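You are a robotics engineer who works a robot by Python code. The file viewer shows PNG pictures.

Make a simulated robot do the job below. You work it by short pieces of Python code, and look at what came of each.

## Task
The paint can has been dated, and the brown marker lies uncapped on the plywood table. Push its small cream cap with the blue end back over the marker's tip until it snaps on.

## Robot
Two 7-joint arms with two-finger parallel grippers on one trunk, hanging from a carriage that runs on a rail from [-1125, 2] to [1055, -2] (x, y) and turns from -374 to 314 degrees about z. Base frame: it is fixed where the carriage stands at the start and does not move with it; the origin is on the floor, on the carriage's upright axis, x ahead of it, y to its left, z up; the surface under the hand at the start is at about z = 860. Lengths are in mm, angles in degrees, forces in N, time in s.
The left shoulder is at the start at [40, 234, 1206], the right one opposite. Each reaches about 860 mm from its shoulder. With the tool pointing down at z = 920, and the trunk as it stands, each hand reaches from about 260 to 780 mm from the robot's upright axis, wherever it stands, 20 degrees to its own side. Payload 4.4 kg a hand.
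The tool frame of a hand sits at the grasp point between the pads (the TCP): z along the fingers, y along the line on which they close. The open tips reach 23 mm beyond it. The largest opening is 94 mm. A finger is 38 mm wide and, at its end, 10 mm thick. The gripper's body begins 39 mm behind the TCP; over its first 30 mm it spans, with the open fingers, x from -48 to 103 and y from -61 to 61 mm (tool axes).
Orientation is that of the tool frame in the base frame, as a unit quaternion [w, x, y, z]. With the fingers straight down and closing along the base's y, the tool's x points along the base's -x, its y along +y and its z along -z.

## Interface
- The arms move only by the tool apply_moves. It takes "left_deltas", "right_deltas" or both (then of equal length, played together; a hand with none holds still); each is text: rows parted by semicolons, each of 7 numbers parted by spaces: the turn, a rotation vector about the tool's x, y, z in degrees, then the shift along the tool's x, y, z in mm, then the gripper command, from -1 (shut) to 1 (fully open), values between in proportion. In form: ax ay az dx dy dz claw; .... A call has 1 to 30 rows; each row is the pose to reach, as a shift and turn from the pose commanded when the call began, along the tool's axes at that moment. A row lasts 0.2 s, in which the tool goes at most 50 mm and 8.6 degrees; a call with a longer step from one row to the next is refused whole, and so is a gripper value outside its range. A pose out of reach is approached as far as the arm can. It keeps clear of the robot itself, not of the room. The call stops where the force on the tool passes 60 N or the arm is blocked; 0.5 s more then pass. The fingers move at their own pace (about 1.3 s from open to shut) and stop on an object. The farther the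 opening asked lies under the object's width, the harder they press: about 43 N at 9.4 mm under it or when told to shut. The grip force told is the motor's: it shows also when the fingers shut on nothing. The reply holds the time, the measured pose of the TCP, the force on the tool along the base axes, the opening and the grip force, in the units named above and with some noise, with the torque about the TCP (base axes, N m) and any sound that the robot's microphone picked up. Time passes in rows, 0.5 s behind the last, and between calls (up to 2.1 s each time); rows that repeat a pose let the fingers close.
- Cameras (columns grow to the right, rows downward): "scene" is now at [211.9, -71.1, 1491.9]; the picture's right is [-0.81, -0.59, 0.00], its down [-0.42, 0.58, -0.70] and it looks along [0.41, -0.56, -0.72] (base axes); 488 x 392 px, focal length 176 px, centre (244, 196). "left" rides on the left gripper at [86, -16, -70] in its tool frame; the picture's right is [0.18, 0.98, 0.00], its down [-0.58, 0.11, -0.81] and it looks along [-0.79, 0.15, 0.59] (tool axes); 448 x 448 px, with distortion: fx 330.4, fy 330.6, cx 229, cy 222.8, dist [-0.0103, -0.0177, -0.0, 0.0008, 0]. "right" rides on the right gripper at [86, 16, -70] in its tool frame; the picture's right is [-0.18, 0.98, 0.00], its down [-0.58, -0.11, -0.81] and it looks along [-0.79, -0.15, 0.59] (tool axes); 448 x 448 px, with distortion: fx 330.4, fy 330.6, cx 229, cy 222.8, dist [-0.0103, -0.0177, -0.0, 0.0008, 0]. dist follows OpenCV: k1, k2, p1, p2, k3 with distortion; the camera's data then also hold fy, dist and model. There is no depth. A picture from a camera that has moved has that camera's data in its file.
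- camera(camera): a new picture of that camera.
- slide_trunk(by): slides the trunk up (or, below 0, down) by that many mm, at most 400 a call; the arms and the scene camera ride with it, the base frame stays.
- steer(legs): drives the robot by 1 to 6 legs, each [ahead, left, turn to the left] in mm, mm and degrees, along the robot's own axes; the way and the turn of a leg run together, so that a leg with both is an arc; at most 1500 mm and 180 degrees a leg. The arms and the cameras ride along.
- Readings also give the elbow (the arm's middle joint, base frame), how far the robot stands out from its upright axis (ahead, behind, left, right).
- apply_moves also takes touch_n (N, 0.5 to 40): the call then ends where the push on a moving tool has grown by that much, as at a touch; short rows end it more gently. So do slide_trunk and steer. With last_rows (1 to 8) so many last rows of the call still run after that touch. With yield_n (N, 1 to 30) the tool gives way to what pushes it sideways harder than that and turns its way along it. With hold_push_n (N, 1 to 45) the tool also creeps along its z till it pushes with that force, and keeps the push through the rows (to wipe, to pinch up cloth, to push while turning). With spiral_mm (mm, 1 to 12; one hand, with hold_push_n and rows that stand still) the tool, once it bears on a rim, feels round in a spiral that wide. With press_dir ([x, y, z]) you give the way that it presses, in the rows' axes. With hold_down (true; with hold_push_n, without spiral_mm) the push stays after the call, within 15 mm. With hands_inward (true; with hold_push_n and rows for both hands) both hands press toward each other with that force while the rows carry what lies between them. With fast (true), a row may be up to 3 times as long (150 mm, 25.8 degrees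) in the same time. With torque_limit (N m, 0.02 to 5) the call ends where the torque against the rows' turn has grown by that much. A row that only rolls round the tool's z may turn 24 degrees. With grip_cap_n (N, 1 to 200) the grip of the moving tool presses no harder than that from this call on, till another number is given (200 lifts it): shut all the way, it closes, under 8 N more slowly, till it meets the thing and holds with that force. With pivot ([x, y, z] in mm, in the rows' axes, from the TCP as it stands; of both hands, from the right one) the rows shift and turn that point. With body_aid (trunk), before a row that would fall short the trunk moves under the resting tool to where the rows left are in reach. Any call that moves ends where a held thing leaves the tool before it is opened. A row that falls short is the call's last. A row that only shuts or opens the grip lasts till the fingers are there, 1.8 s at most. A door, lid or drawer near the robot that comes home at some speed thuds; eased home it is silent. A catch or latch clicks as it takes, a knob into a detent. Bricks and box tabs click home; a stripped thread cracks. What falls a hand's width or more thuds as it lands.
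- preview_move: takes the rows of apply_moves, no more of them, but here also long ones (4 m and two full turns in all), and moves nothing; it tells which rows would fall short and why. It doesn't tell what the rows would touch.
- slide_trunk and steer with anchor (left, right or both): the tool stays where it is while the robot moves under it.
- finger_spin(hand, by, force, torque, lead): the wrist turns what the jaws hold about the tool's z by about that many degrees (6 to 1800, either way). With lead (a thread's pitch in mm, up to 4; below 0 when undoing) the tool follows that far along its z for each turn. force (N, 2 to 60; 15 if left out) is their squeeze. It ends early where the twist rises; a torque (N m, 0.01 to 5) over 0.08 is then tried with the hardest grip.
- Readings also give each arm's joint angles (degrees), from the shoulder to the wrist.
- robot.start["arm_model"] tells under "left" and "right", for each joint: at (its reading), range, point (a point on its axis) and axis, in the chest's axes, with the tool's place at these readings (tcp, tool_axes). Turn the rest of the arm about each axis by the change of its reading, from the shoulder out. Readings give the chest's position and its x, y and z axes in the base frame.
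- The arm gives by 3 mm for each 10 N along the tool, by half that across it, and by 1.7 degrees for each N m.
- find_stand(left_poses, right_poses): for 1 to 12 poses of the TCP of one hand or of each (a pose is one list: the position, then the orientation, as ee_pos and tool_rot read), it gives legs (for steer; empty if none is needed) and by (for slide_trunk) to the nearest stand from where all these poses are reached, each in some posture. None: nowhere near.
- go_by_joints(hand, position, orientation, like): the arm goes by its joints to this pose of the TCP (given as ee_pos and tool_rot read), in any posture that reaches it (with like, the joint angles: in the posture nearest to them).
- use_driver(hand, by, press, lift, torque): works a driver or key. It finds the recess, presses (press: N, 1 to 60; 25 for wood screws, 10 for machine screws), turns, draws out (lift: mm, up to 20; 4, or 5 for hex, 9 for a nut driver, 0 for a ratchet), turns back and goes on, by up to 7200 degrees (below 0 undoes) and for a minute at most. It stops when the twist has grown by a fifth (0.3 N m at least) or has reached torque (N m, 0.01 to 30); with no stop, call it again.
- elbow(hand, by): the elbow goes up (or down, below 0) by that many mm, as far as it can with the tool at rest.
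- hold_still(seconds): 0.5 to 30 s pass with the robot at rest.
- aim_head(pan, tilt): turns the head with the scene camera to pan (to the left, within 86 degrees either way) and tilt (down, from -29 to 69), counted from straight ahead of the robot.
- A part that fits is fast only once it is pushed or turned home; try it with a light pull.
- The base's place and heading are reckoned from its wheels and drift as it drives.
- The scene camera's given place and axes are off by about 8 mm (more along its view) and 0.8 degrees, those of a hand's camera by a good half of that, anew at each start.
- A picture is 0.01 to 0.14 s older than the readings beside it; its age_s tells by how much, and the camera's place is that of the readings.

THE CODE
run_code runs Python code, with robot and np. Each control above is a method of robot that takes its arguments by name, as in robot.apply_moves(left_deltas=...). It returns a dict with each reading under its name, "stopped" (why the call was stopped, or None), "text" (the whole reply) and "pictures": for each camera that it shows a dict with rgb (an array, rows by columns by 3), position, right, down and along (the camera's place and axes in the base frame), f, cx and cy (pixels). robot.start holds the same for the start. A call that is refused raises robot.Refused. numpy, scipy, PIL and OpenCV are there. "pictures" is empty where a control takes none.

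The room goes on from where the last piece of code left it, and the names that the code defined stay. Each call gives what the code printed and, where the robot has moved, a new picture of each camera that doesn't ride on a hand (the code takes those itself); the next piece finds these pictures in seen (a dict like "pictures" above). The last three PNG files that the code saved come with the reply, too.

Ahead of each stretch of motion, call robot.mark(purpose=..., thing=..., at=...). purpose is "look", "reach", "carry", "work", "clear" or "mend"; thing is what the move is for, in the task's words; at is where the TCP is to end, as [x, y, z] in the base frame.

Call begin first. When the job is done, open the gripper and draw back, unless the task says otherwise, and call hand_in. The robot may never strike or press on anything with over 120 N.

Request:
begin()

```text
The code runs in /workdir/runs/start0.
time_s: 0.0
left_ee_pos: [618.3, -51.0, 1194.3]
left_tool_rot: [0.0, 0.0, 1.0, 0.0]
left_force: [0.5, 0.3, 1.3]
left_wrist_torque: [0.04, -0.01, 0.04]
left_width: 93.8
left_grasp_force: 0.0
left_joint angles: [99.8, -3.2, -78.8, 49.1, -89.5, 104.4, -126.7]
left_elbow: [404.9, 182.6, 1275.4]
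right_ee_pos: [408.2, -501.2, 1169.4]
right_tool_rot: [0.0, 0.0, 1.0, 0.0]
right_force: [-0.7, -0.1, 0.1]
right_wrist_torque: [-0.02, 0.0, 0.01]
right_width: 94.1
right_grasp_force: 0.1
right_joint angles: [-8.5, 111.0, 11.5, 106.3, 110.6, -86.5, 19.3]
right_elbow: [91.3, -582.0, 1341.6]
trunk travel left (down, up): [-423.0, 347.0]
robot x, y, heading: [2.8, 1.5, 0.0]
stands out: [673.0, 94.0, 295.0, 659.0]
chest position: [0.2, -0.1, 1205.8]
chest axes: [[1.0, 0.0, 0.0], [0.0, 1.0, 0.0], [0.0, 0.0, 1.0]]
head pan, tilt: [-53.9, 45.7]
at 0 s; pictures: scene
```

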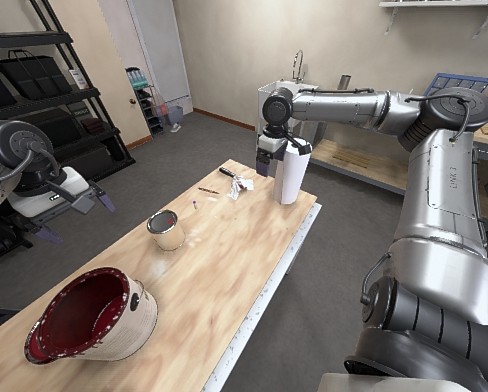

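```python
from PIL import Image
import json
print({k:(v if k not in('pictures',) else list(v)) for k,v in robot.start.items()})
P={}
for c in ['scene','left','right']:
    r=robot.camera(camera=c)
    p=r['pictures'][c]; P[c]=p
    print(c,{k:v for k,v in p.items() if k!='rgb'})
    im=Image.fromarray(p['rgb']); im=im.resize((im.width*2,im.height*2),Image.LANCZOS); im.save(c+'.png')
```

```text
{'stopped': None, 'text': 'time_s: 0.0\nleft_ee_pos: [618.3, -51.0, 1194.3]\nleft_tool_rot: [0.0, 0.0, 1.0, 0.0]\nleft_force: [0.5, 0.3, 1.3]\nleft_wrist_torque: [0.04, -0.01, 0.04]\nleft_width: 93.8\nleft_grasp_force: 0.0\nleft_joint angles: [99.8, -3.2, -78.8, 49.1, -89.5, 104.4, -126.7]\nleft_elbow: [404.9, 182.6, 1275.4]\nright_ee_pos: [408.2, -501.2, 1169.4]\nright_tool_rot: [0.0, 0.0, 1.0, 0.0]\nright_force: [-0.7, -0.1, 0.1]\nright_wrist_torque: [-0.02, 0.0, 0.01]\nright_width: 94.1\nright_grasp_force: 0.1\nright_joint angles: [-8.5, 111.0, 11.5, 106.3, 110.6, -86.5, 19.3]\nright_elbow: [91.3, -582.0, 1341.6]\ntrunk travel left (down, up): [-423.0, 347.0]\nrobot x, y, heading: [2.8, 1.5, 0.0]\nstands out: [673.0, 94.0, 295.0, 659.0]\nchest position: [0.2, -0.1, 1205.8]\nchest axes: [[1.0, 0.0, 0.0], [0.0, 1.0, 0.0], [0.0, 0.0, 1.0]]\nhead pan, tilt: [-53.9, 45.7]', 'time_s': 0.0, 'left_ee_pos': [618.3, -51.0, 1194.3], 'left_tool_rot': [0.0, 0.0, 1.0, 0.0], 'left_force': [0.5, 0.3, 1.3], 'left_wrist_torque': [0.04, -0.01, 0.04], 'left_width': 93.8, 'left_grasp_force': 0.0, 'left_joint angles': [99.8, -3.2, -78.8, 49.1, -89.5, 104.4, -126.7], 'left_elbow': [404.9, 182.6, 1275.4], 'right_ee_pos': [408.2, -501.2, 1169.4], 'right_tool_rot': [0.0, 0.0, 1.0, 0.0], 'right_force': [-0.7, -0.1, 0.1], 'right_wrist_torque': [-0.02, 0.0, 0.01], 'right_width': 94.1, 'right_grasp_force':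 0.1, 'right_joint angles': [-8.5, 111.0, 11.5, 106.3, 110.6, -86.5, 19.3], 'right_elbow': [91.3, -582.0, 1341.6], 'trunk travel left (down, up)': [-423.0, 347.0], 'robot x, y, heading': [2.8, 1.5, 0.0], 'stands out': [673.0, 94.0, 295.0, 659.0], 'chest position': [0.2, -0.1, 1205.8], 'chest axes': [[1.0, 0.0, 0.0], [0.0, 1.0, 0.0], [0.0, 0.0, 1.0]], 'head pan, tilt': [-53.9, 45.7], 'pictures': ['scene', 'right', 'left'], 'arm_model': {'left': {'at': [99.79, -3.17, -78.79, 49.09, -89.48, 104.42, -126.71], 'range': [[-66.0, 170.0], [-23.0, 147.0], [-147.0, 147.0], [2.0, 144.0], [-164.0, 164.0], [-115.0, 115.0], [-172.0, 172.0]], 'point': [[40.0, 161.4, 0.0], [40.0, 234.4, 0.0], [150.5, 228.1, 19.1], [405.8, 183.0, 69.3], [491.1, 120.9, 95.5], [619.3, -50.9, 150.6], [619.3, -50.9, 95.6]], 'axis': [[0.0, -1.0, 0.0], [-0.17, 0.0, 0.9854], [-0.9839, 0.0553, -0.1698], [0.1562, -0.1942, -0.9685], [-0.579, 0.7764, -0.249], [0.8016, 0.5978, 0.0001], [-0.0001, 0.0, 1.0]], 'slides': [False, False, False, False, False, False, False], 'tcp': [619.3, -50.9, -11.4], 'tool_axes': [[-1.0, 0.0, -0.0001], [0.0, 1.0, 0.0], [0.0001, 0.0, -1.0]]}, 'right': {'at': [-8.52, 111.01, 11.52, 106.28, 110.62, -86.46, 19.31], 'range': [[-66.0, 170.0], [-23.0, 147.0], [-147.0, 147.0], [2.0, 144.0], [-164.0, 164.0], [-115.0, 115.0], [-172.0, 172.0]], 'point': [[40.0, -161.4, 0.0], [40.0, -234.3, 0.0], [46.0, -339.2, 39.9], [91.1, -581.7, 134.0], [199.5, -574.7, 138.6], [407.9, -501.5, 124.9], [407.9, -501.5, 69.9]], 'axis': [[0.0, -1.0, 0.0], [-0.989, 0.0, 0.1482], [0.0531, -0.9335, 0.3546], [-0.0621, 0.3513, 0.9342], [0.9418, 0.3305, -0.0617], [0.3311, -0.9436, -0.0002], [0.0, 0.0002, -1.0]], 'slides': [False, False, False, False, False, False, False], 'tcp': [407.9, -501.5, -37.1], 'tool_axes': [[-1.0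, -0.0004, 0.0], [-0.0004, 1.0, 0.0002], [0.0, 0.0002, -1.0]]}}}
scene {'position': array([ 211.9,  -71.1, 1491.9]), 'right': array([-0.8077, -0.5896,  0.    ]), 'down': array([-0.4221,  0.5782, -0.6983]), 'along': array([ 0.4117, -0.564 , -0.7159]), 'f': 176.0, 'cx': 244.0, 'cy': 196.0, 'age_s': 0.093}
left {'position': array([ 534.3,  -65.9, 1265.6]), 'right': array([-1.852e-01,  9.827e-01,  9.000e-04]), 'down': array([0.5814, 0.1088, 0.8062]), 'along': array([ 0.7923,  0.1499, -0.5915]), 'f': 330.4, 'cx': 229.0, 'cy': 222.8, 'fy': 330.6, 'dist': array([-0.0103, -0.0177, -0.    ,  0.0008,  0.    ]), 'model': 'radial', 'age_s': 0.118}
right {'position': array([ 320.6, -484.8, 1238.1]), 'right': array([ 1.839e-01,  9.830e-01, -6.000e-04]), 'down': array([ 0.58  , -0.108 ,  0.8075]), 'along': array([ 0.7936, -0.1489, -0.59  ]), 'f': 330.4, 'cx': 229.0, 'cy': 222.8, 'fy': 330.6, 'dist': array([-0.0103, -0.0177, -0.    ,  0.0008,  0.    ]), 'model': 'radial', 'age_s': 0.098}
at 0 s; pictures: scene.png, left.png, right.png
```

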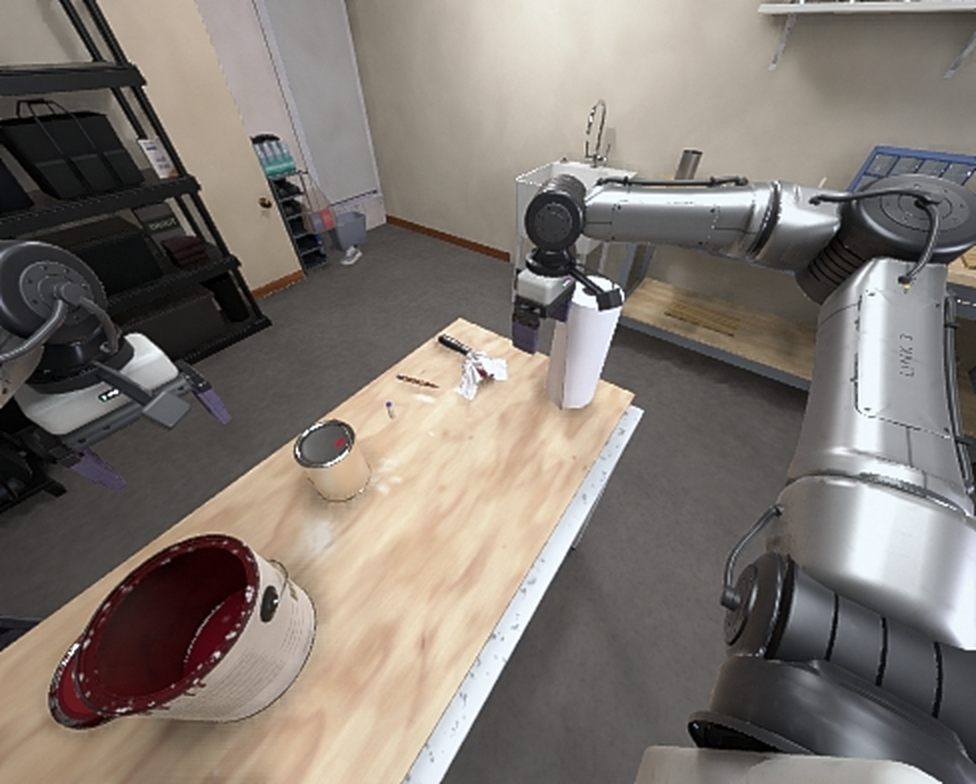

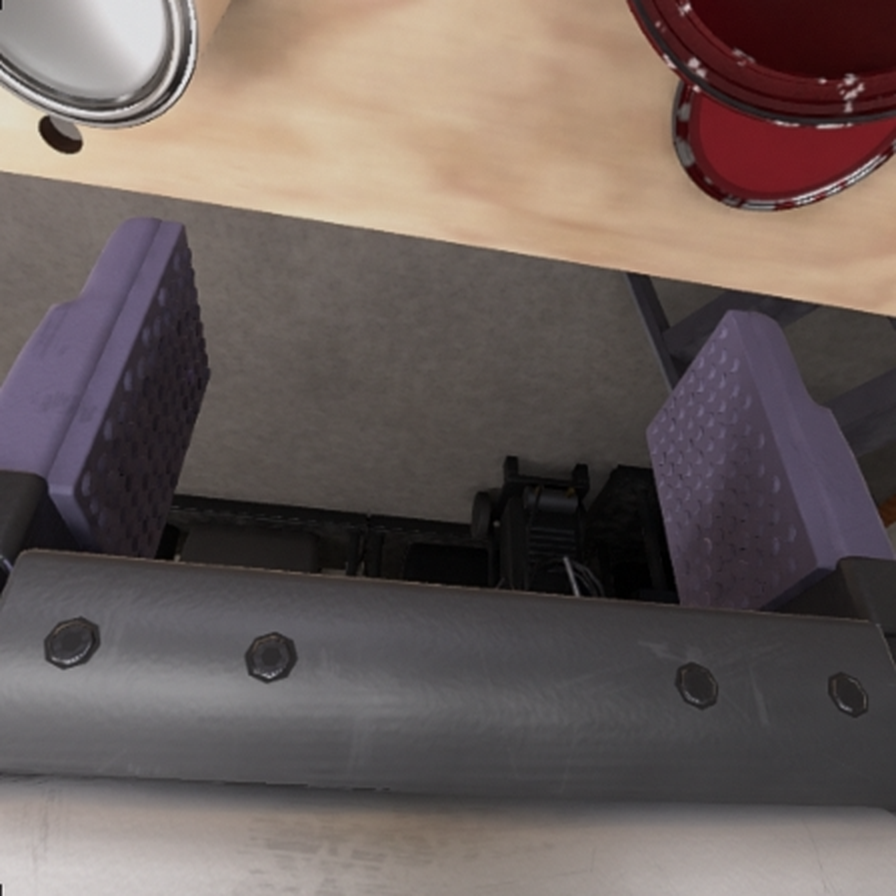

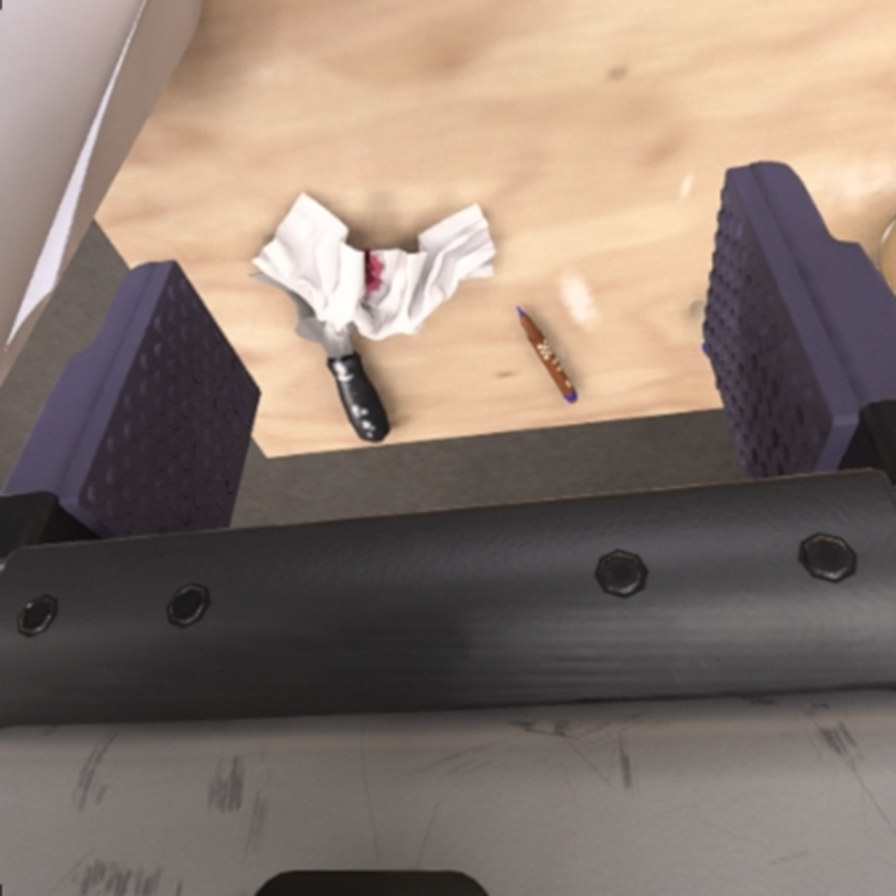

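```python
import cv2
from scipy.spatial.transform import Rotation as R
def ray(p,u,v):
    if 'dist' in p:
        K=np.array([[p['f'],0,p['cx']],[0,p['fy'],p['cy']],[0,0,1]])
        x,y=cv2.undistortPoints(np.array([[[u,v]]],float),K,np.array(p['dist']))[0,0]
    else:
        x,y=(u-p['cx'])/p['f'],(v-p['cy'])/p['f']
    d=x*np.array(p['right'])+y*np.array(p['down'])+np.array(p['along'])
    return d/np.linalg.norm(d)
def onz(p,u,v,z):
    d=ray(p,u,v); o=np.array(p['position']); return o+d*(z-o[2])/d[2]
def proj(p,X):
    X=np.atleast_2d(X)-np.array(p['position'])
    c=np.stack([X@p['right'],X@p['down'],X@p['along']],1)
    x,y=c[:,0]/c[:,2],c[:,1]/c[:,2]
    if 'dist' in p:
        k1,k2,p1,p2,k3=p['dist']; r2=x*x+y*y; s=1+k1*r2+k2*r2**2+k3*r2**3
        x,y=x*s+2*p1*x*y+p2*(r2+2*x*x), y*s+p1*(r2+2*y*y)+2*p2*x*y
    return np.stack([p['cx']+p['f']*x,p['cy']+p.get('fy',p['f'])*y],1)
def tri(obs):
    A=np.zeros((3,3));b=np.zeros(3)
    for p,u,v in obs:
        d=ray(p,u,v);M=np.eye(3)-np.outer(d,d);A+=M;b+=M@p['position']
    X=np.linalg.solve(A,b)
    return X,[np.linalg.norm(np.cross(X-p['position'],ray(p,u,v))) for p,u,v in obs]
def avg(c,n=6):
    ps=[robot.camera(camera=c)['pictures'][c] for i in range(n)]
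    p=dict(ps[-1]); p['rgb']=np.mean([q['rgb'].astype(float) for q in ps],0).round().astype(np.uint8)
    for k in ['position','right','down','along']: p[k]=np.mean([q[k] for q in ps],0)
    return p
from PIL import ImageDraw
def crop(p,box,s,name,grid=10):
    x0,y0,x1,y1=box
    im=Image.fromarray(p['rgb']).crop(box).resize(((x1-x0)*s,(y1-y0)*s),Image.BICUBIC)
    d=ImageDraw.Draw(im)
    if grid:
        for x in range((x0//grid+1)*grid,x1,grid):
            X=(x-x0+.5)*s; d.line([X,0,X,8],fill=(0,255,0)); d.text((X+2,8),str(x),fill=(0,160,0))
        for y in range((y0//grid+1)*grid,y1,grid):
            Y=(y-y0+.5)*s; d.line([0,Y,8,Y],fill=(0,255,0)); d.text((10,Y-5),str(y),fill=(0,160,0))
    im.save(name); return im
S0=avg('scene',10); R0=avg('right',10); L0=avg('left',6)
crop(S0,(180,155,270,225),11,'a.png')
crop(R0,(230,120,380,230),7,'b.png')
np.set_printoptions(precision=2,suppress=True)
print(onz(S0,195,208,860),onz(S0,199,188,865),onz(S0,219,193.5,865))
print(onz(R0,259.5,154,865),onz(R0,286,200,865))
print(tri([(S0,199,188),(R0,286,200)]),tri([(S0,219,193.5),(R0,259.5,154)]))
```

```text
[ 714.92 -369.4   860.  ] [ 795.95 -473.85  865.  ] [ 684.69 -504.85  865.  ]
[ 660.06 -502.35  865.  ] [ 774.31 -468.55  865.  ]
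(array([ 788.69, -470.1 ,  862.41]), [np.float64(7.383556286175839), np.float64(7.38355628617602)]) (array([ 679.56, -504.62,  856.93]), [np.float64(9.133158086146901), np.float64(9.133158086146741)])
at 0 s; pictures: a.png, b.png
```

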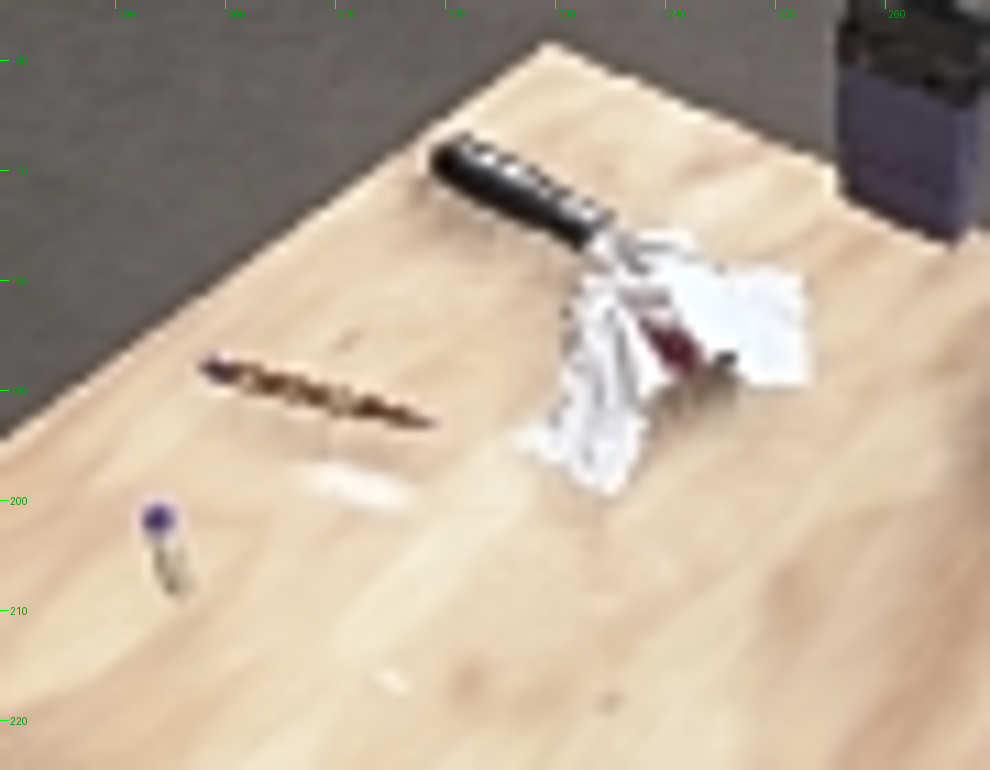

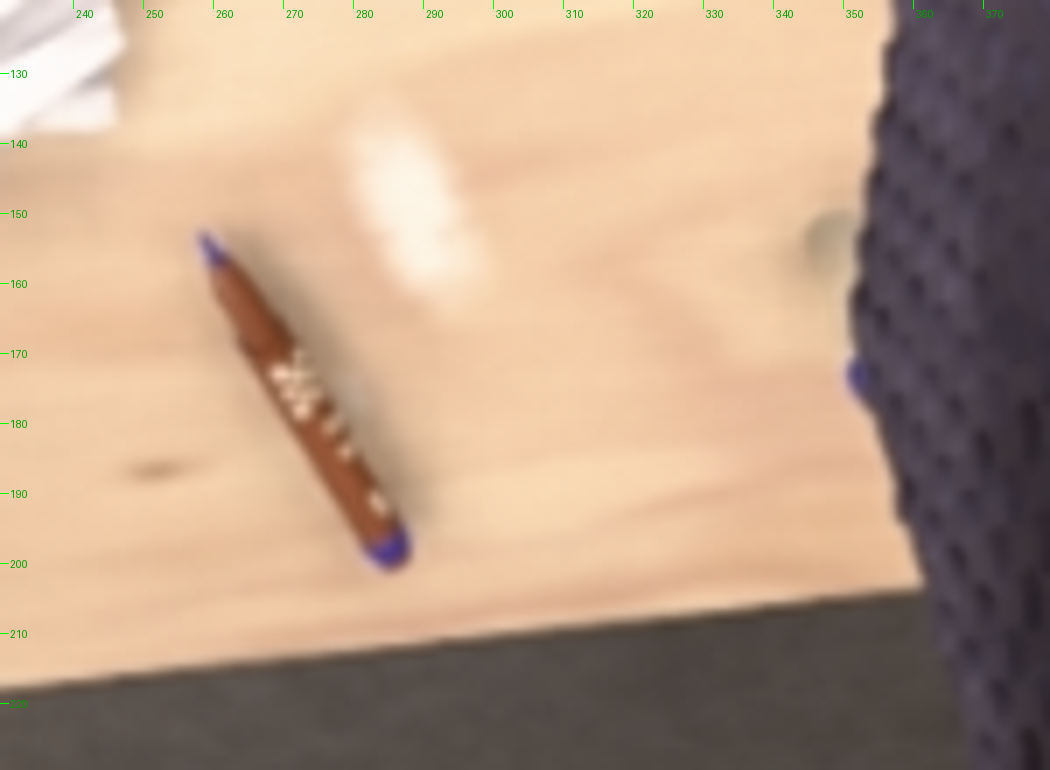

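```python
for n,(u,v,z) in dict(corner_far=(230,158.5,860),corner_near=(317,196,860),near_edge=(203,390,860),far_edge=(0,325,860),roll_base=(285,198,860),roll_top=(299,145,1140),can_base=(171,238,860),can_top=(162.5,221.5,980),bucket_base=(120,320,860),bucket_top=(84,310,1050),knife=(225,170,870),rag=(240,186,870)).items():
    print(n,onz(S0,u,v,z))
print('cap top',tri([(S0,193.8,201.7),(R0,354,173)]))
print('cap base',tri([(S0,195.6,207.6),(R0,351,154)]))
print('rag', onz(R0,246,135,865),onz(R0,239,103,865),onz(R0,208,166,865), 'knife',onz(R0,187,217,870))
print('edge', onz(R0,134,229,860),onz(R0,360,203.5,860))
AM=robot.start['arm_model']
def quat(M):
    q=R.from_matrix(M).as_quat(); return [q[3],q[0],q[1],q[2]]
def mat(q): return R.from_quat([q[1],q[2],q[3],q[0]]).as_matrix()
def Rz(a): return R.from_euler('z',a,degrees=True).as_matrix()
def Ry(a): return R.from_euler('y',a,degrees=True).as_matrix()
def Rx(a): return R.from_euler('x',a,degrees=True).as_matrix()
D=mat([0,0,1,0])
def pose(p,M): return [float(x) for x in list(p)+quat(M)]
Mm=Rz(16.5)@D
print(robot.find_stand(left_poses=[pose([705,-368,905],Rz(-70)@D)],right_poses=[pose([725,-485,884],Mm)]))
```

```text
corner_far [ 842.43 -784.54  860.  ]
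corner_near [ 279.59 -784.78  860.  ]
near_edge [269.15  18.51 860.  ]
far_edge [840.9  277.45 860.  ]
roll_base [ 402.86 -677.63  860.  ]
roll_top [ 404.86 -698.63 1140.  ]
can_base [ 674.43 -201.03  860.  ]
can_top [ 665.84 -200.91  980.  ]
bucket_base [569.4   64.27 860.  ]
bucket_top [ 541.97   59.98 1050.  ]
knife [ 781.54 -665.62  870.  ]
rag [ 629.46 -607.68  870.  ]
cap top (array([ 705.86, -369.62,  897.08]), [np.float64(9.48315425086832), np.float64(9.483154250868422)])
cap base (array([ 700.55, -367.  ,  862.43]), [np.float64(9.545971403111269), np.float64(9.545971403111446)])
rag [ 621.48 -517.09  865.  ] [ 569.29 -518.6   865.  ] [ 669.86 -583.54  865.  ] knife [ 783.72 -650.55  870.  ]
edge [ 815.07 -770.38  860.  ] [ 814.51 -337.93  860.  ]
{'stopped': None, 'text': 'legs: [[526.6, -0.9, 0.0], [0.0, 0.0, -60.0]]\nby: 100.0', 'legs': [[526.6, -0.9, 0.0], [0.0, 0.0, -60.0]], 'by': 100.0, 'pictures': {}}
at 0 s; pictures: scene
```

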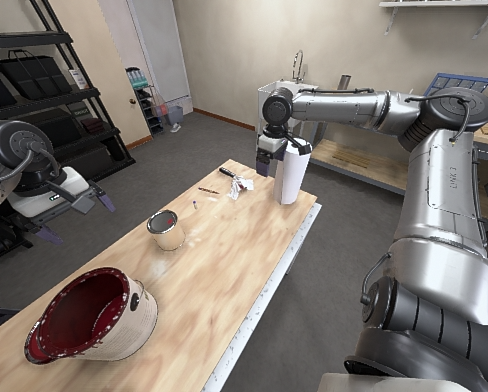

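```python
def horiz(h):
    z=np.array([np.cos(np.radians(h)),np.sin(np.radians(h)),0]); x=np.array([0,0,1.]); return np.stack([x,np.cross(z,x),z],1)
Ml=Rz(-20)@D
print(robot.find_stand(left_poses=[pose([705,-368,905],Ml)])['text'])
print(robot.find_stand(right_poses=[pose([725,-485,884],Mm)])['text'])
print(robot.find_stand(left_poses=[pose([705,-368,905],Ml)],right_poses=[pose([725,-485,884],Mm)])['text'])
print(robot.find_stand(left_poses=[pose([705,-368,905],Ml),pose([705,-400,1100],Ml)],right_poses=[pose([725,-485,884],Mm),pose([700,-418,1000],horiz(70))])['text'])
def fk(side,q):
    m=AM[side]; T=np.eye(4); pts=[]
    for i in range(7):
        p=np.array(m['point'][i]); a=np.array(m['axis'][i]); a=a/np.linalg.norm(a)
        pts.append(T[:3,:3]@p+T[:3,3])
        Rr=R.from_rotvec(a*np.radians(q[i]-m['at'][i])).as_matrix(); Ti=np.eye(4); Ti[:3,:3]=Rr; Ti[:3,3]=p-Rr@p
        T=T@Ti
    return T[:3,:3]@np.array(m['tcp'])+T[:3,3], T[:3,:3]@np.array(m['tool_axes']).T, np.array(pts)
crop(S0,(0,190,220,392),4,'a.png',20)
crop(S0,(240,100,488,392),3,'b.png',20)
```

```text
legs: [[150.0, -0.2, 0.0], [0.0, 0.0, -60.0]]
by: -100.0
legs: [[226.6, -0.4, 0.0]]
by: 0.0
legs: [[526.6, -0.9, 0.0], [0.0, 0.0, -60.0]]
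by: 100.0
legs: [[601.6, -1.0, 0.0], [0.0, 0.0, -60.0]]
by: 100.0
at 0 s; pictures: scene, a.png, b.png
```

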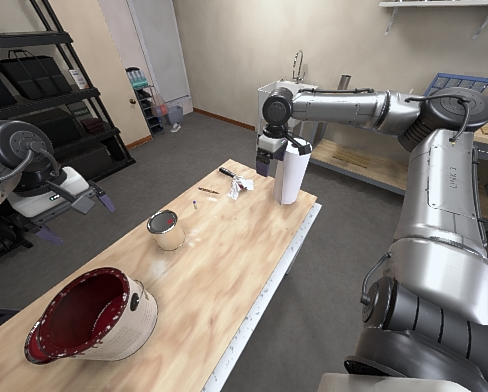

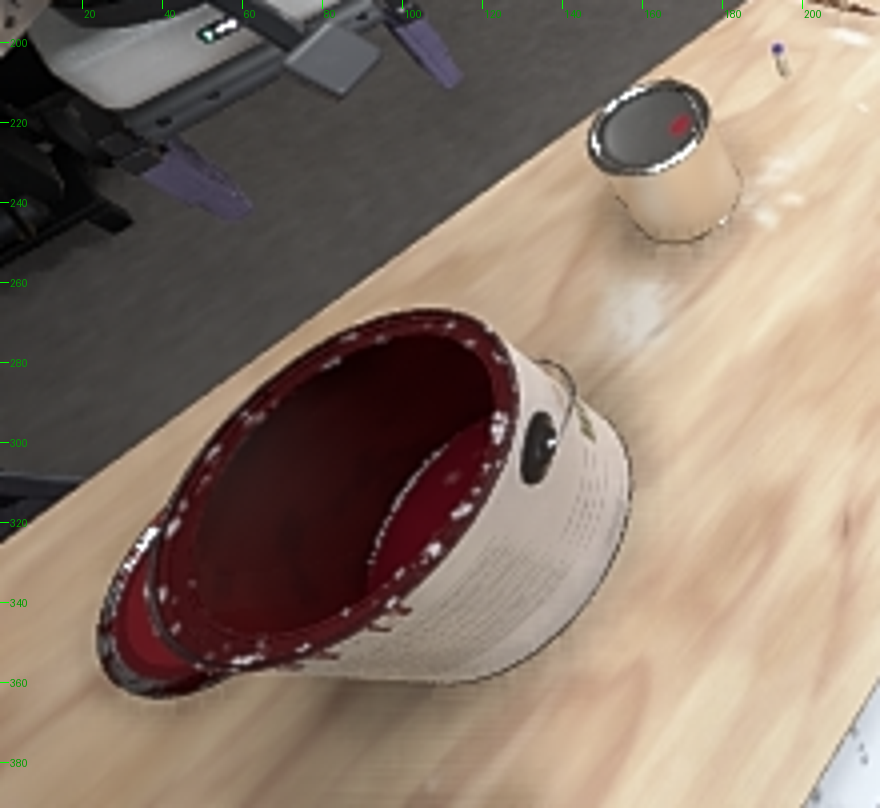

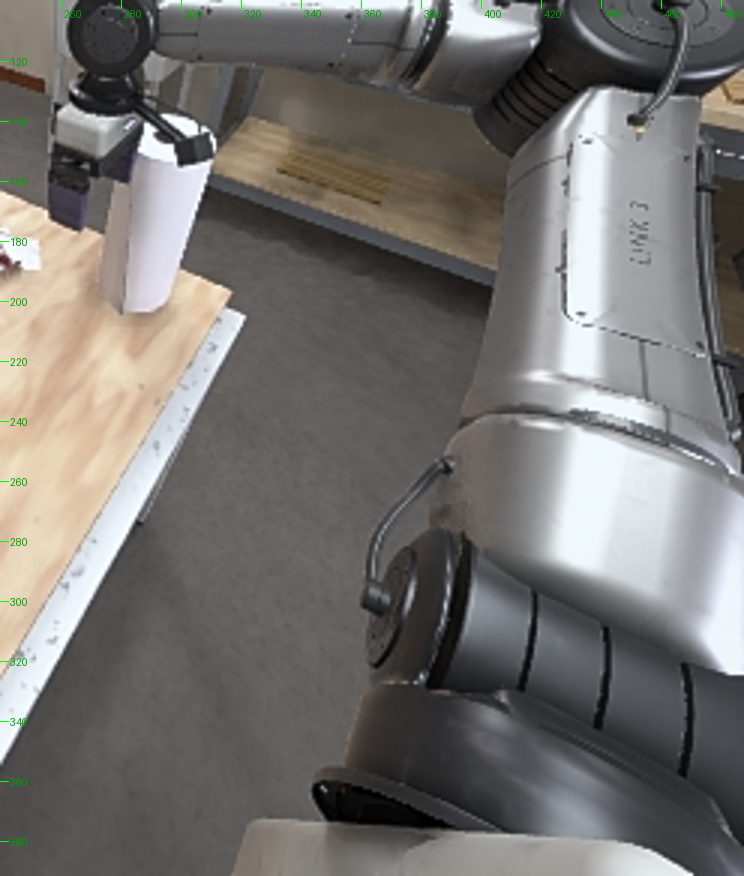

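```python
import time
for p in [(900,-300,900),(1000,-300,900),(1100,-300,900),(1200,-300,900),(1300,-300,900),(1500,-300,900),(1100,-300,700),(1200,-300,700),(1200,-300,550),(1300,-300,550)]:
    t=time.time()
    try: print(p,robot.find_stand(right_poses=[pose(p,D)])['text'].replace('\n',' '),round(time.time()-t,1))
    except Exception as e: print(p,e)
```

```text
(900, -300, 900) legs: [[376.6, -0.6, 0.0]] by: 100.0 0.2
(1000, -300, 900) legs: [[451.6, -0.7, 0.0]] by: 100.0 0.2
(1100, -300, 900) legs: [[601.6, -1.0, 0.0]] by: 100.0 0.2
(1200, -300, 900) legs: [[676.6, -1.1, 0.0]] by: 100.0 0.2
(1300, -300, 900) legs: [[750.0, -1.2, 0.0]] by: 0.0 0.2
(1500, -300, 900) legs: [[901.6, -1.5, 0.0]] by: -100.0 0.2
(1100, -300, 700) legs: [[750.0, -1.2, 0.0]] by: 0.0 0.3
(1200, -300, 700) legs: [[750.0, -1.2, 0.0]] by: 0.0 0.2
(1200, -300, 550) legs: [[826.6, -1.3, 0.0]] by: -100.0 0.2
(1300, -300, 550) legs: [[901.6, -1.5, 0.0]] by: -100.0 0.2
at 0 s; pictures: scene
```

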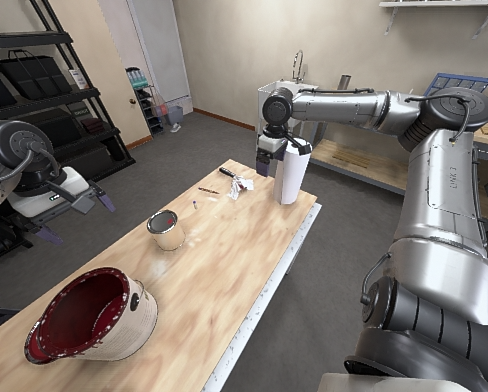

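```python
from scipy.optimize import least_squares
def ik(side,p,M,chest,h,q0,w=0.02):
    C=Rz(h); pl=C.T@(np.array(p)-chest); Mloc=C.T@M
    rg=np.array(AM[side]['range'])
    def f(q):
        a,b,_=fk(side,q)
        return np.r_[a-pl, 3*np.degrees(R.from_matrix(Mloc.T@b).as_rotvec()), w*(q-q0)]
    s=least_squares(f,np.clip(q0,rg[:,0]+3.1,rg[:,1]-3.1),bounds=(rg[:,0]+3,rg[:,1]-3))
    a,b,pts=fk(side,s.x)
    return s.x,np.linalg.norm(s.fun[:6]),C@pts[3]+chest
for s,h in [(450,-45),(480,-50),(530,-55),(530,-60),(600,-60)]:
    ch=np.array([s,0,1306.]); print(s,h,'L rides to',Rz(h)@np.array([618,-51,-12])+ch,'R rides to',Rz(h)@np.array([408,-501,-37])+ch)
    q=np.array(AM['left']['at'])
    for p,M in [([705,-368,905],Ml),([705,-400,1080],Ml)]:
        q,e,el=ik('left',p,M,ch,h,q); print('  L',q.round(),round(e,1),el.round())
    q=np.array(AM['right']['at'])
    for p,M in [([725,-485,884],Mm),([700,-418,1000],horiz(70))]:
        q,e,el=ik('right',p,M,ch,h,q); print('  R',q.round(),round(e,1),el.round())
```

```text
450 -45 L rides to [ 850.93 -473.05 1294.  ] R rides to [ 384.24 -642.76 1269.  ]
  L [  61.    5.  -93.   84. -118.   83.  -73.] 0.0 [ 876.  -95. 1123.]
  L [  75.    2.  -82.   89. -105.   97.  -70.] 0.0 [ 889. -132. 1212.]
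  R [-63. 144.  25. 115.  86. -20.   9.] 175.4 [ 369. -547. 1422.]
  R [-63. 142.  33. 115. 161. -28.  80.] 175.3 [ 359. -549. 1421.]
480 -50 L rides to [ 838.17 -506.2  1294.  ] R rides to [ 358.47 -634.58 1269.  ]
  L [  59.    8.  -91.   89. -120.   84.  -67.] 0.0 [ 907. -115. 1114.]
  L [  73.    5.  -81.   94. -106.   99.  -64.] 0.0 [ 919. -156. 1202.]
  R [-63. 144.  26. 116.  84. -20.   7.] 184.9 [ 353. -538. 1422.]
  R [-63. 144.  34. 116. 161. -29.  79.] 177.8 [ 355. -537. 1425.]
530 -55 L rides to [ 842.69 -535.49 1294.  ] R rides to [ 353.62 -621.58 1269.  ]
  L [  57.    8.  -91.   93. -123.   87.  -59.] 0.0 [ 942. -145. 1102.]
  L [  71.    5.  -79.   98. -108.  101.  -55.] 0.0 [ 950. -190. 1189.]
  R [-63. 144.  26. 118.  82. -21.   5.] 181.7 [ 356. -525. 1422.]
  R [-63. 144.  33. 117. 161. -33.  74.] 174.3 [ 359. -524. 1425.]
530 -60 L rides to [ 794.83 -560.7  1294.  ] R rides to [ 300.12 -603.84 1269.  ]
  L [  56.   13.  -89.   97. -124.   88.  -56.] 0.0 [ 954. -158. 1098.]
  L [  70.   10.  -78.  102. -108.  102.  -52.] 0.0 [ 961. -205. 1184.]
  R [-63. 144.  29. 119.  82. -21.   2.] 208.8 [ 312. -507. 1423.]
  R [-63. 144.  36. 118. 161. -32.  75.] 188.3 [ 315. -507. 1426.]
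600 -60 L rides to [ 864.83 -560.7  1294.  ] R rides to [ 370.12 -603.84 1269.  ]
  L [  55.    4.  -91.   94. -125.   89.  -50.] 0.0 [ 974. -184. 1089.]
  L [  68.    1.  -78.  100. -110.  104.  -46.] 0.0 [ 978. -233. 1173.]
  R [-63. 144.  24. 120.  79. -21.   3.] 166.1 [ 380. -508. 1422.]
  R [-63. 143.  31. 118. 161. -40.  66.] 164.2 [ 374. -507. 1421.]
at 0 s; pictures: none, as the robot has not moved
```

```python
from scipy.spatial.transform import Slerp
def follow(side,q,p1,M1,ch,h,n=14,w=0.02):
    C=Rz(h); a,b,_=fk(side,q); p0=C@a+ch; M0=C@b
    sl=Slerp([0,1],R.from_matrix([M0,M1])); em=0; jm=0
    for t in np.linspace(0,1,n+1)[1:]:
        q2,e,el=ik(side,p0+(np.array(p1)-p0)*t,sl(t).as_matrix(),ch,h,q,w); em=max(em,e); jm=max(jm,abs(q2-q).max()); q=q2
    return q,em,el,jm
for s,h in [(450,-45),(530,-55),(600,-60)]:
    ch=np.array([s,0,1306.]); print(s,h)
    q=np.array(AM['right']['at'])
    qg,e,el,jm=follow('right',q,[725,-485,884],Mm,ch,h,25); print('  R grasp',qg.round(),round(e,1),el.round(),round(jm))
    for hh in [-60,-30,0,30,50,70]:
        q,e,el,jm=follow('right',qg,[710,-430,1020],horiz(hh),ch,h); print('  R',hh,q.round(),round(e,1),el.round(),round(jm))
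```

```text
450 -45
  R grasp [-63. 144.  25. 115.  86. -20.   9.] 175.4 [ 369. -547. 1422.] 5
  R -60 [-63. 144.  28. 136.  -3. -70. -42.] 159.3 [ 370. -546. 1423.] 13
  R -30 [-63. 144.  21. 132. -29. -58. -38.] 124.2 [ 368. -548. 1421.] 18
  R 0 [-63. 144.  17. 126. -60. -47. -23.] 101.3 [ 366. -548. 1419.] 24
  R 30 [-63. 144.  17. 121.  92.  41. 169.] 140.5 [ 366. -548. 1419.] 91
  R 50 [-63. 139.  35. 119. 161. -10.  96.] 158.8 [ 339. -552. 1416.] 24
  R 70 [-63. 141.  35. 113. 161. -30.  82.] 170.3 [ 355. -549. 1421.] 21
530 -55
  R grasp [-63. 144.  26. 118.  82. -21.   5.] 181.7 [ 356. -525. 1422.] 4
  R -60 [-63. 144.  26. 139. -11. -67. -43.] 157.3 [ 356. -525. 1422.] 13
  R -30 [-63. 144.  20. 135. -38. -55. -37.] 123.2 [ 354. -525. 1420.] 19
  R 0 [-63. 144.  18. 128. -69. -44. -21.] 102.5 [ 352. -525. 1419.] 25
  R 30 [-63. 144.  18. 124.  85.  39. 169.] 147.2 [ 352. -525. 1420.] 82
  R 50 [-63. 141.  35. 121. 161. -16.  90.] 160.6 [ 338. -525. 1420.] 23
  R 70 [-63. 144.  36. 115. 161. -36.  76.] 169.6 [ 360. -523. 1426.] 20
600 -60
  R grasp [-63. 144.  24. 120.  79. -21.   3.] 166.1 [ 380. -508. 1422.] 5
  R -60 [-63. 144.  21. 141. -19. -69. -41.] 142.3 [ 379. -508. 1421.] 14
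  R -30 [-63. 144.  15. 136. -45. -58. -35.] 109.4 [ 376. -508. 1419.] 20
  R 0 [-63. 144.  13. 129. -78. -47. -19.] 90.0 [ 375. -508. 1418.] 26
  R 30 [-63. 133.  33. 128. 161.  -5.  94.] 145.0 [ 316. -500. 1404.] 26
  R 50 [-63. 135.  34. 122. 161. -24.  82.] 153.7 [ 330. -503. 1409.] 23
  R 70 [-63. 142.  34. 116. 161. -42.  68.] 159.9 [ 374. -507. 1422.] 19
at 0 s; pictures: none, as the robot has not moved
```

```python
for s,h in [(450,-50),(530,-55),(600,-60)]:
    ch=np.array([s,0,1306.]); print(s,h)
    qg,e,el=ik('right',[725,-485,884],Mm,ch,h,np.array([60,40,85,90,115,-85,10.])); print('  R grasp',qg.round(),round(e,1),el.round())
    for hh in [-60,-40,-20,0,20,40,70]:
        q,e,el,jm=follow('right',qg,[720,-400,1020],horiz(hh),ch,h); print('  R',hh,q.round(),round(e,1),el.round(),round(jm))
```

```text
450 -50
  R grasp [ 37.  12. -44.  77.  33. -98. -28.] 0.0 [ 409. -403. 1025.]
  R -60 [  58.   20. -105.  110.  -35. -108.  -78.] 0.0 [ 411. -478. 1106.] 13
  R -40 [  65.   27. -114.  115.  -38.  -90.  -71.] 0.0 [ 383. -510. 1146.] 5
  R -20 [  60.   37. -107.  116.  -49.  -61.  -69.] 0.0 [ 318. -518. 1140.] 6
  R 0 [ 52.  43. -94. 112. -67. -29. -57.] 0.0 [ 268. -509. 1124.] 11
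  R 20 [  6. -13.   7. 104.  72. -81. 109.] 0.0 [ 405. -182.  946.] 11
  R 40 [ 15.   6. -10.  94.  95. -80. 108.] 0.0 [ 352. -297.  953.] 11
  R 70 [ 38.  21. -45.  74. 130. -87.  91.] 0.0 [ 359. -436. 1037.] 13
530 -55
  R grasp [  33.   17.  -45.   88.   35. -100.  -29.] 0.0 [ 412. -396. 1012.]
  R -60 [  62.   24. -116.  119.  -35. -112.  -73.] 23.8 [ 435. -491. 1130.] 48
  R -40 [  61.   34. -114.  123.  -46.  -86.  -73.] 0.0 [ 369. -501. 1134.] 6
  R -20 [  55.   44. -104.  122.  -56.  -55.  -70.] 0.0 [ 299. -494. 1131.] 7
  R 0 [ 45.  49. -88. 118. -77. -22. -52.] 0.0 [ 254. -474. 1117.] 15
  R 20 [  1.   1.  -1. 110.  85. -75. 112.] 0.0 [ 381. -202.  932.] 12
  R 40 [ 12.  18. -18. 100. 107. -75. 106.] 0.0 [ 337. -314.  961.] 13
  R 70 [ 37.  28. -51.  83. 135. -87.  90.] 0.0 [ 360. -437. 1044.] 13
600 -60
  R grasp [  30.   21.  -45.   94.   36. -101.  -32.] 0.0 [ 418. -380. 1007.]
  R -60 [  58.   30. -115.  126.  -44. -107.  -76.] 0.0 [ 413. -476. 1115.] 7
  R -40 [  54.   42. -110.  128.  -53.  -78.  -76.] 0.0 [ 338. -470. 1122.] 7
  R -20 [ 47.  51. -98. 126. -63. -45. -69.] 0.0 [ 276. -449. 1124.] 8
  R 0 [ 41.  54. -85. 120. -97. -18. -35.] 0.0 [ 250. -435. 1124.] 25
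  R 20 [ -1.  13.  -7. 112.  96. -69. 111.] 0.0 [ 359. -217.  940.] 12
  R 40 [ 13.  28. -25. 103. 117. -72. 102.] 0.0 [ 327. -322.  983.] 12
  R 70 [ 38.  34. -58.  87. 140. -88.  86.] 0.0 [ 363. -432. 1061.] 13
at 0 s; pictures: none, as the robot has not moved
```

```python
for s,h in [(480,-50),(530,-55),(600,-60)]:
    ch=np.array([s,0,1306.]); print(s,h)
    qg,e,el=ik('right',[725,-485,884],Mm,ch,h,np.array([62,35,-95,90,60,-85,-10.])); print('  R grasp',qg.round(),round(e,1),el.round())
    for hh in [-50,-30,-10,10,50,70]:
        q,e,el,jm=follow('right',qg,[720,-400,1020],horiz(hh),ch,h); print('  R',hh,q.round(),round(e,1),el.round(),round(jm))
    qp,e,el=ik('right',[715,-485,1000],Mm,ch,h,qg); print('  pre',qp.round(),el.round())
    q0=np.array(AM['right']['at'])
    for t in np.linspace(0,1,9):
        a,b,pts=fk('right',q0+(qp-q0)*t); C=Rz(h)
        print('     ',(C@a+ch).round(),(C@b[:,2]).round(2),'elbow',(C@pts[3]+ch).round(),'wrist',(C@pts[5]+ch).round())
```

```text
480 -50
  R grasp [ 61.  27. -88.  84.  65. -76.  -8.] 0.0 [ 411. -505. 1136.]
  R -50 [  78.   17. -133.  118.  -21. -112.  -54.] 7.8 [ 488. -507. 1212.] 25
  R -30 [  86.   19. -144.  120.  -33.  -97.  -47.] 0.0 [ 477. -522. 1255.] 10
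  R -10 [  87.   28. -144.  118.  -53.  -74.  -43.] 0.0 [ 422. -542. 1262.] 9
  R 10 [  86.   36. -139.  112.  -79.  -52.  -27.] 0.0 [ 374. -551. 1259.] 11
  R 50 [ 37.  38. -59.  92. 144. -56.  84.] 0.0 [ 297. -469. 1066.] 10
  R 70 [ 45.  32. -63.  80. 145. -79.  83.] 0.0 [ 351. -479. 1078.] 8
  pre [ 69.  32. -84.  97.  72. -87.  -3.] [ 393. -532. 1189.]
      [ 358. -635. 1269.] [ 0.  0. -1.] elbow [  93. -444. 1440.] wrist [ 358. -635. 1431.]
      [ 323. -645. 1212.] [ 0.07  0.05 -1.  ] elbow [  64. -440. 1379.] wrist [ 312. -653. 1373.]
      [ 322. -644. 1145.] [ 0.13  0.12 -0.98] elbow [  58. -445. 1314.] wrist [ 301. -663. 1305.]
      [ 355. -634. 1082.] [ 0.17  0.19 -0.97] elbow [  76. -457. 1253.] wrist [ 328. -664. 1239.]
      [ 416. -616. 1032.] [ 0.18  0.25 -0.95] elbow [ 116. -475. 1202.] wrist [ 388. -656. 1186.]
      [ 493. -590. 1000.] [ 0.15  0.27 -0.95] elbow [ 173. -496. 1168.] wrist [ 469. -634. 1154.]
      [ 575. -557.  987.] [ 0.1   0.25 -0.96] elbow [ 242. -515. 1155.] wrist [ 558. -597. 1143.]
      [ 650. -520.  988.] [ 0.04  0.16 -0.99] elbow [ 317. -528. 1162.] wrist [ 643. -546. 1148.]
      [ 715. -485. 1000.] [ 0.  0. -1.] elbow [ 393. -532. 1189.] wrist [ 715. -485. 1162.]
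530 -55
  R grasp [ 60.  28. -89.  88.  64. -77.  -9.] 0.0 [ 411. -498. 1135.]
  R -50 [  78.   18. -136.  122.  -26. -112.  -55.] 5.8 [ 486. -508. 1210.] 30
  R -30 [  84.   22. -144.  123.  -40.  -94.  -50.] 0.0 [ 462. -524. 1245.] 10
  R -10 [  86.   30. -144.  120.  -59.  -71.  -44.] 0.0 [ 407. -537. 1257.] 9
  R 10 [  84.   39. -137.  114.  -87.  -48.  -25.] 0.0 [ 356. -539. 1250.] 12
  R 50 [ 38.  39. -62.  94. 146. -58.  83.] 0.0 [ 301. -457. 1074.] 10
  R 70 [ 46.  33. -67.  83. 146. -80.  82.] 0.0 [ 355. -471. 1085.] 8
  pre [ 69.  33. -85. 101.  71. -87.  -5.] [ 391. -523. 1189.]
      [ 353. -622. 1269.] [ 0.  0. -1.] elbow [ 106. -408. 1440.] wrist [ 353. -622. 1431.]
      [ 318. -626. 1211.] [ 0.07  0.05 -1.  ] elbow [  77. -402. 1380.] wrist [ 307. -634. 1372.]
      [ 319. -623. 1145.] [ 0.13  0.11 -0.99] elbow [  71. -406. 1315.] wrist [ 298. -641. 1304.]
      [ 354. -614. 1082.] [ 0.17  0.18 -0.97] elbow [  87. -419. 1254.] wrist [ 326. -642. 1239.]
      [ 416. -598. 1033.] [ 0.18  0.23 -0.95] elbow [ 124. -441. 1204.] wrist [ 386. -636. 1188.]
      [ 494. -577. 1002.] [ 0.16  0.26 -0.95] elbow [ 178. -466. 1170.] wrist [ 467. -619. 1156.]
      [ 575. -549.  989.] [ 0.11  0.24 -0.96] elbow [ 245. -491. 1156.] wrist [ 557. -587. 1145.]
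      [ 651. -517.  990.] [ 0.05  0.15 -0.99] elbow [ 318. -512. 1163.] wrist [ 643. -542. 1150.]
      [ 715. -485. 1000.] [ 0.  0. -1.] elbow [ 391. -523. 1189.] wrist [ 715. -485. 1162.]
600 -60
  R grasp [ 60.  32. -90.  94.  63. -76. -11.] 0.0 [ 411. -488. 1138.]
  R -50 [  79.   21. -141.  127.  -34. -112.  -55.] 0.0 [ 491. -508. 1213.] 16
  R -30 [  82.   30. -144.  127.  -50.  -89.  -54.] 0.0 [ 433. -520. 1232.] 10
  R -10 [  84.   38. -144.  124.  -69.  -65.  -44.] 0.0 [ 383. -522. 1250.] 10
  R 10 [  80.   46. -133.  117. -101.  -41.  -19.] 0.0 [ 331. -511. 1237.] 14
  R 50 [ 41.  44. -68.  97. 150. -61.  78.] 0.0 [ 308. -443. 1095.] 9
  R 70 [ 48.  37. -73.  87. 150. -82.  78.] 0.0 [ 361. -462. 1102.] 8
  pre [ 69.  37. -86. 107.  71. -86.  -7.] [ 390. -509. 1192.]
      [ 370. -604. 1269.] [ 0.  0. -1.] elbow [ 142. -370. 1440.] wrist [ 370. -604. 1431.]
      [ 336. -602. 1211.] [ 0.06  0.04 -1.  ] elbow [ 114. -361. 1383.] wrist [ 327. -609. 1373.]
      [ 338. -596. 1147.] [ 0.12  0.1  -0.99] elbow [ 107. -363. 1321.] wrist [ 318. -612. 1307.]
      [ 371. -587. 1087.] [ 0.16  0.16 -0.97] elbow [ 119. -377. 1263.] wrist [ 345. -613. 1245.]
      [ 431. -576. 1040.] [ 0.18  0.21 -0.96] elbow [ 151. -400. 1214.] wrist [ 402. -609. 1195.]
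      [ 505. -559. 1009.] [ 0.16  0.23 -0.96] elbow [ 197. -430. 1180.] wrist [ 478. -596. 1165.]
      [ 583. -537.  995.] [ 0.12  0.21 -0.97] elbow [ 256. -461. 1165.] wrist [ 564. -571. 1152.]
      [ 655. -511.  994.] [ 0.06  0.14 -0.99] elbow [ 322. -489. 1169.] wrist [ 646. -533. 1154.]
      [ 715. -485. 1000.] [ 0. -0. -1.] elbow [ 390. -509. 1192.] wrist [ 715. -485. 1162.]
at 0 s; pictures: none, as the robot has not moved
```

```python
s,h=530,-55
ch0=np.array([0,0,1306.]); ch=np.array([s,0,1306.])
pw=np.array([580,-495,1180.]); pc=Rz(-h)@(pw-ch)+ch0; Mc=Rz(-h)@Mm
qp,e,el=ik('right',pc,Mc,ch0,0,np.array([78,48,-84,115,80,-95,-5.])); print(pc,qp.round(),e,el)
q0=np.array(AM['right']['at'])
for t in np.linspace(0,1,11):
    a,b,pts=fk('right',q0+(qp-q0)*t)
    print('     ',(a+ch0).round(),(b[:,2]).round(2),'cam',(a+ch0+b@[86,16,-70]).round(),'elbow',(pts[3]+ch0).round(),'wrist',(pts[5]+ch0).round())
for z in (1120,1140,1160,1180): print(z,onz(S0,299,145.5,z),onz(S0,301,154,z))
print(onz(S0,287,203.5,860),onz(S0,295,200,860),onz(S0,274,195,860))
print('shelf',onz(S0,135,163,0),onz(S0,0,255,0),'sink',onz(S0,258,90,900),onz(S0,310,160,150))
```

```text
[ 434.16 -242.96 1180.  ] [ 85.  55. -77. 122.  92. -99.  -5.] 0.0017673887444454458 [ 277.39 -525.29 1291.08]
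      [ 408. -502. 1269.] [ 0.  0. -1.] cam [ 322. -486. 1339.] elbow [  91. -582. 1440.] wrist [ 408. -502. 1431.]
      [ 388. -515. 1246.] [-0.    0.05 -1.  ] cam [ 302. -504. 1317.] elbow [  70. -595. 1408.] wrist [ 389. -523. 1408.]
      [ 377. -514. 1219.] [-0.01  0.11 -0.99] cam [ 291. -511. 1291.] elbow [  60. -604. 1371.] wrist [ 379. -532. 1380.]
      [ 375. -499. 1194.] [-0.02  0.17 -0.98] cam [ 289. -508. 1265.] elbow [  62. -608. 1335.] wrist [ 378. -527. 1353.]
      [ 381. -474. 1172.] [-0.03  0.22 -0.98] cam [ 295. -495. 1241.] elbow [  75. -608. 1302.] wrist [ 385. -510. 1330.]
      [ 391. -440. 1157.] [-0.05  0.25 -0.97] cam [ 308. -475. 1224.] elbow [  98. -604. 1274.] wrist [ 398. -480. 1313.]
      [ 403. -400. 1149.] [-0.06  0.25 -0.97] cam [ 326. -448. 1214.] elbow [ 130. -596. 1255.] wrist [ 414. -441. 1306.]
      [ 416. -358. 1149.] [-0.07  0.23 -0.97] cam [ 345. -418. 1212.] elbow [ 166. -583. 1247.] wrist [ 427. -395. 1306.]
      [ 425. -316. 1156.] [-0.07  0.18 -0.98] cam [ 363. -385. 1219.] elbow [ 205. -567. 1250.] wrist [ 436. -345. 1315.]
      [ 431. -276. 1166.] [-0.05  0.1  -0.99] cam [ 379. -351. 1232.] elbow [ 243. -548. 1265.] wrist [ 439. -293. 1327.]
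      [ 434. -243. 1180.] [ 0. -0. -1.] cam [ 392. -319. 1250.] elbow [ 277. -525. 1291.] wrist [ 434. -243. 1342.]
1120 [ 414.18 -730.56 1120.  ] [ 381.74 -675.7  1120.  ]
1140 [ 403.3  -695.09 1140.  ] [ 372.61 -643.18 1140.  ]
1160 [ 392.43 -659.63 1160.  ] [ 363.48 -610.67 1160.  ]
1180 [ 381.55 -624.16 1180.  ] [ 354.34 -578.15 1180.  ]
[ 378.32 -650.25  860.  ] [ 357.02 -694.31  860.  ] [ 457.25 -663.82  860.  ]
shelf [2739.51 -854.74    0.  ] [2394.76  631.24    0.  ] sink [ 1417.76 -1993.38   900.  ] [  668.87 -2186.44   150.  ]
at 0 s; pictures: none, as the robot has not moved
```

```python
def show(r):
    global last
    last=r
    print('stopped:',r['stopped']); print(r['text'])
robot.mark(purpose='reach',thing='brown marker',at=[580,-495,1180])
r=robot.slide_trunk(by=100); print(r['stopped'],r['chest position'],r['right_ee_pos'],r['right_joint angles'])
if r['stopped'] is None and r['right_ee_pos'][2]>1255:
    r=robot.go_by_joints(hand='right',position=[float(x) for x in pc],orientation=[float(x) for x in quat(Mc)],like=[float(x) for x in qp])
show(r)
```

```text
None [0.1, -0.6, 1306.7] [409.0, -501.5, 1267.8] [-8.6, 110.9, 11.3, 106.4, 110.5, -86.3, 19.3]
stopped: None
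time_s: 5.8
left_ee_pos: [618.9, -51.6, 1295.5]
left_tool_rot: [0.0, 0.0, 1.0, 0.0]
left_force: [0.0, 0.3, -0.7]
left_wrist_torque: [0.0, 0.03, 0.03]
left_width: 93.8
left_grasp_force: 0.0
left_joint angles: [99.7, -3.1, -78.8, 49.2, -89.6, 104.3, -126.7]
left_elbow: [405.2, 182.8, 1374.8]
right_ee_pos: [435.1, -243.9, 1181.1]
right_tool_rot: [0.0, -0.584, 0.812, 0.001]
right_force: [0.5, 0.2, -0.5]
right_wrist_torque: [0.0, 0.01, -0.02]
right_width: 94.1
right_grasp_force: 0.0
right_joint angles: [83.0, 55.2, -75.2, 122.1, 91.5, -99.7, -5.0]
right_elbow: [277.7, -525.9, 1286.3]
trunk travel left (down, up): [-523.0, 247.0]
robot x, y, heading: [2.8, 1.5, 0.0]
stands out: [673.0, 94.0, 295.0, 597.0]
chest position: [0.5, -0.2, 1308.1]
chest axes: [[1.0, 0.0, 0.0], [0.0, 1.0, -0.0001], [0.0, 0.0001, 1.0]]
head pan, tilt: [-53.9, 45.7]
at 6 s; pictures: scene
```

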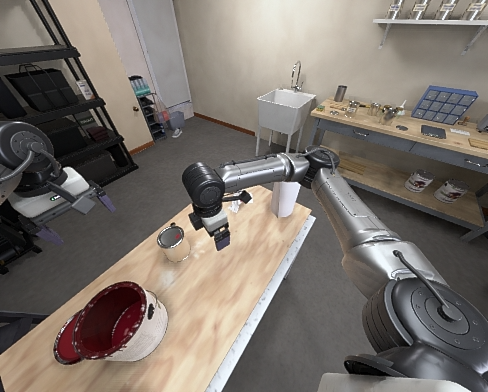

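```python
robot.mark(purpose='reach',thing='brown marker and its cap',at=[580,-495,1180])
r=robot.steer(legs=[[527,-0.9,0],[0,0,-55]]); show(r)
S1=avg('scene',8);R1=avg('right',8);L1=avg('left',8)
def big(p,name,s=2): Image.fromarray(p['rgb']).resize((p['rgb'].shape[1]*s,p['rgb'].shape[0]*s),Image.LANCZOS).save(name)
big(S1,'a.png');big(R1,'b.png');big(L1,'c.png')
```

```text
stopped: None
time_s: 11.4
left_ee_pos: [849.8, -534.2, 1294.5]
left_tool_rot: [0.0, 0.456, 0.89, 0.0]
left_force: [0.6, 0.2, -1.0]
left_wrist_torque: [0.05, 0.02, 0.03]
left_width: 93.8
left_grasp_force: 0.0
left_joint angles: [99.7, -3.1, -78.8, 49.2, -89.6, 104.3, -126.7]
left_elbow: [916.1, -223.8, 1376.6]
right_ee_pos: [586.2, -493.4, 1179.8]
right_tool_rot: [0.002, -0.148, 0.989, 0.001]
right_force: [0.6, -0.3, 0.2]
right_wrist_torque: [0.03, 0.03, 0.02]
right_width: 94.1
right_grasp_force: 0.0
right_joint angles: [82.9, 55.3, -75.1, 122.1, 91.5, -99.6, -5.0]
right_elbow: [266.9, -531.9, 1286.8]
trunk travel left (down, up): [-524.0, 246.0]
robot x, y, heading: [527.4, -2.2, -54.3]
stands out: [673.0, 94.0, 295.0, 597.0]
chest position: [529.5, -2.8, 1308.4]
chest axes: [[0.5836, -0.8121, 0.0001], [0.8121, 0.5836, 0.0002], [-0.0002, -0.0001, 1.0]]
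head pan, tilt: [-53.9, 45.7]
at 11 s; pictures: scene, a.png, b.png, c.png
```

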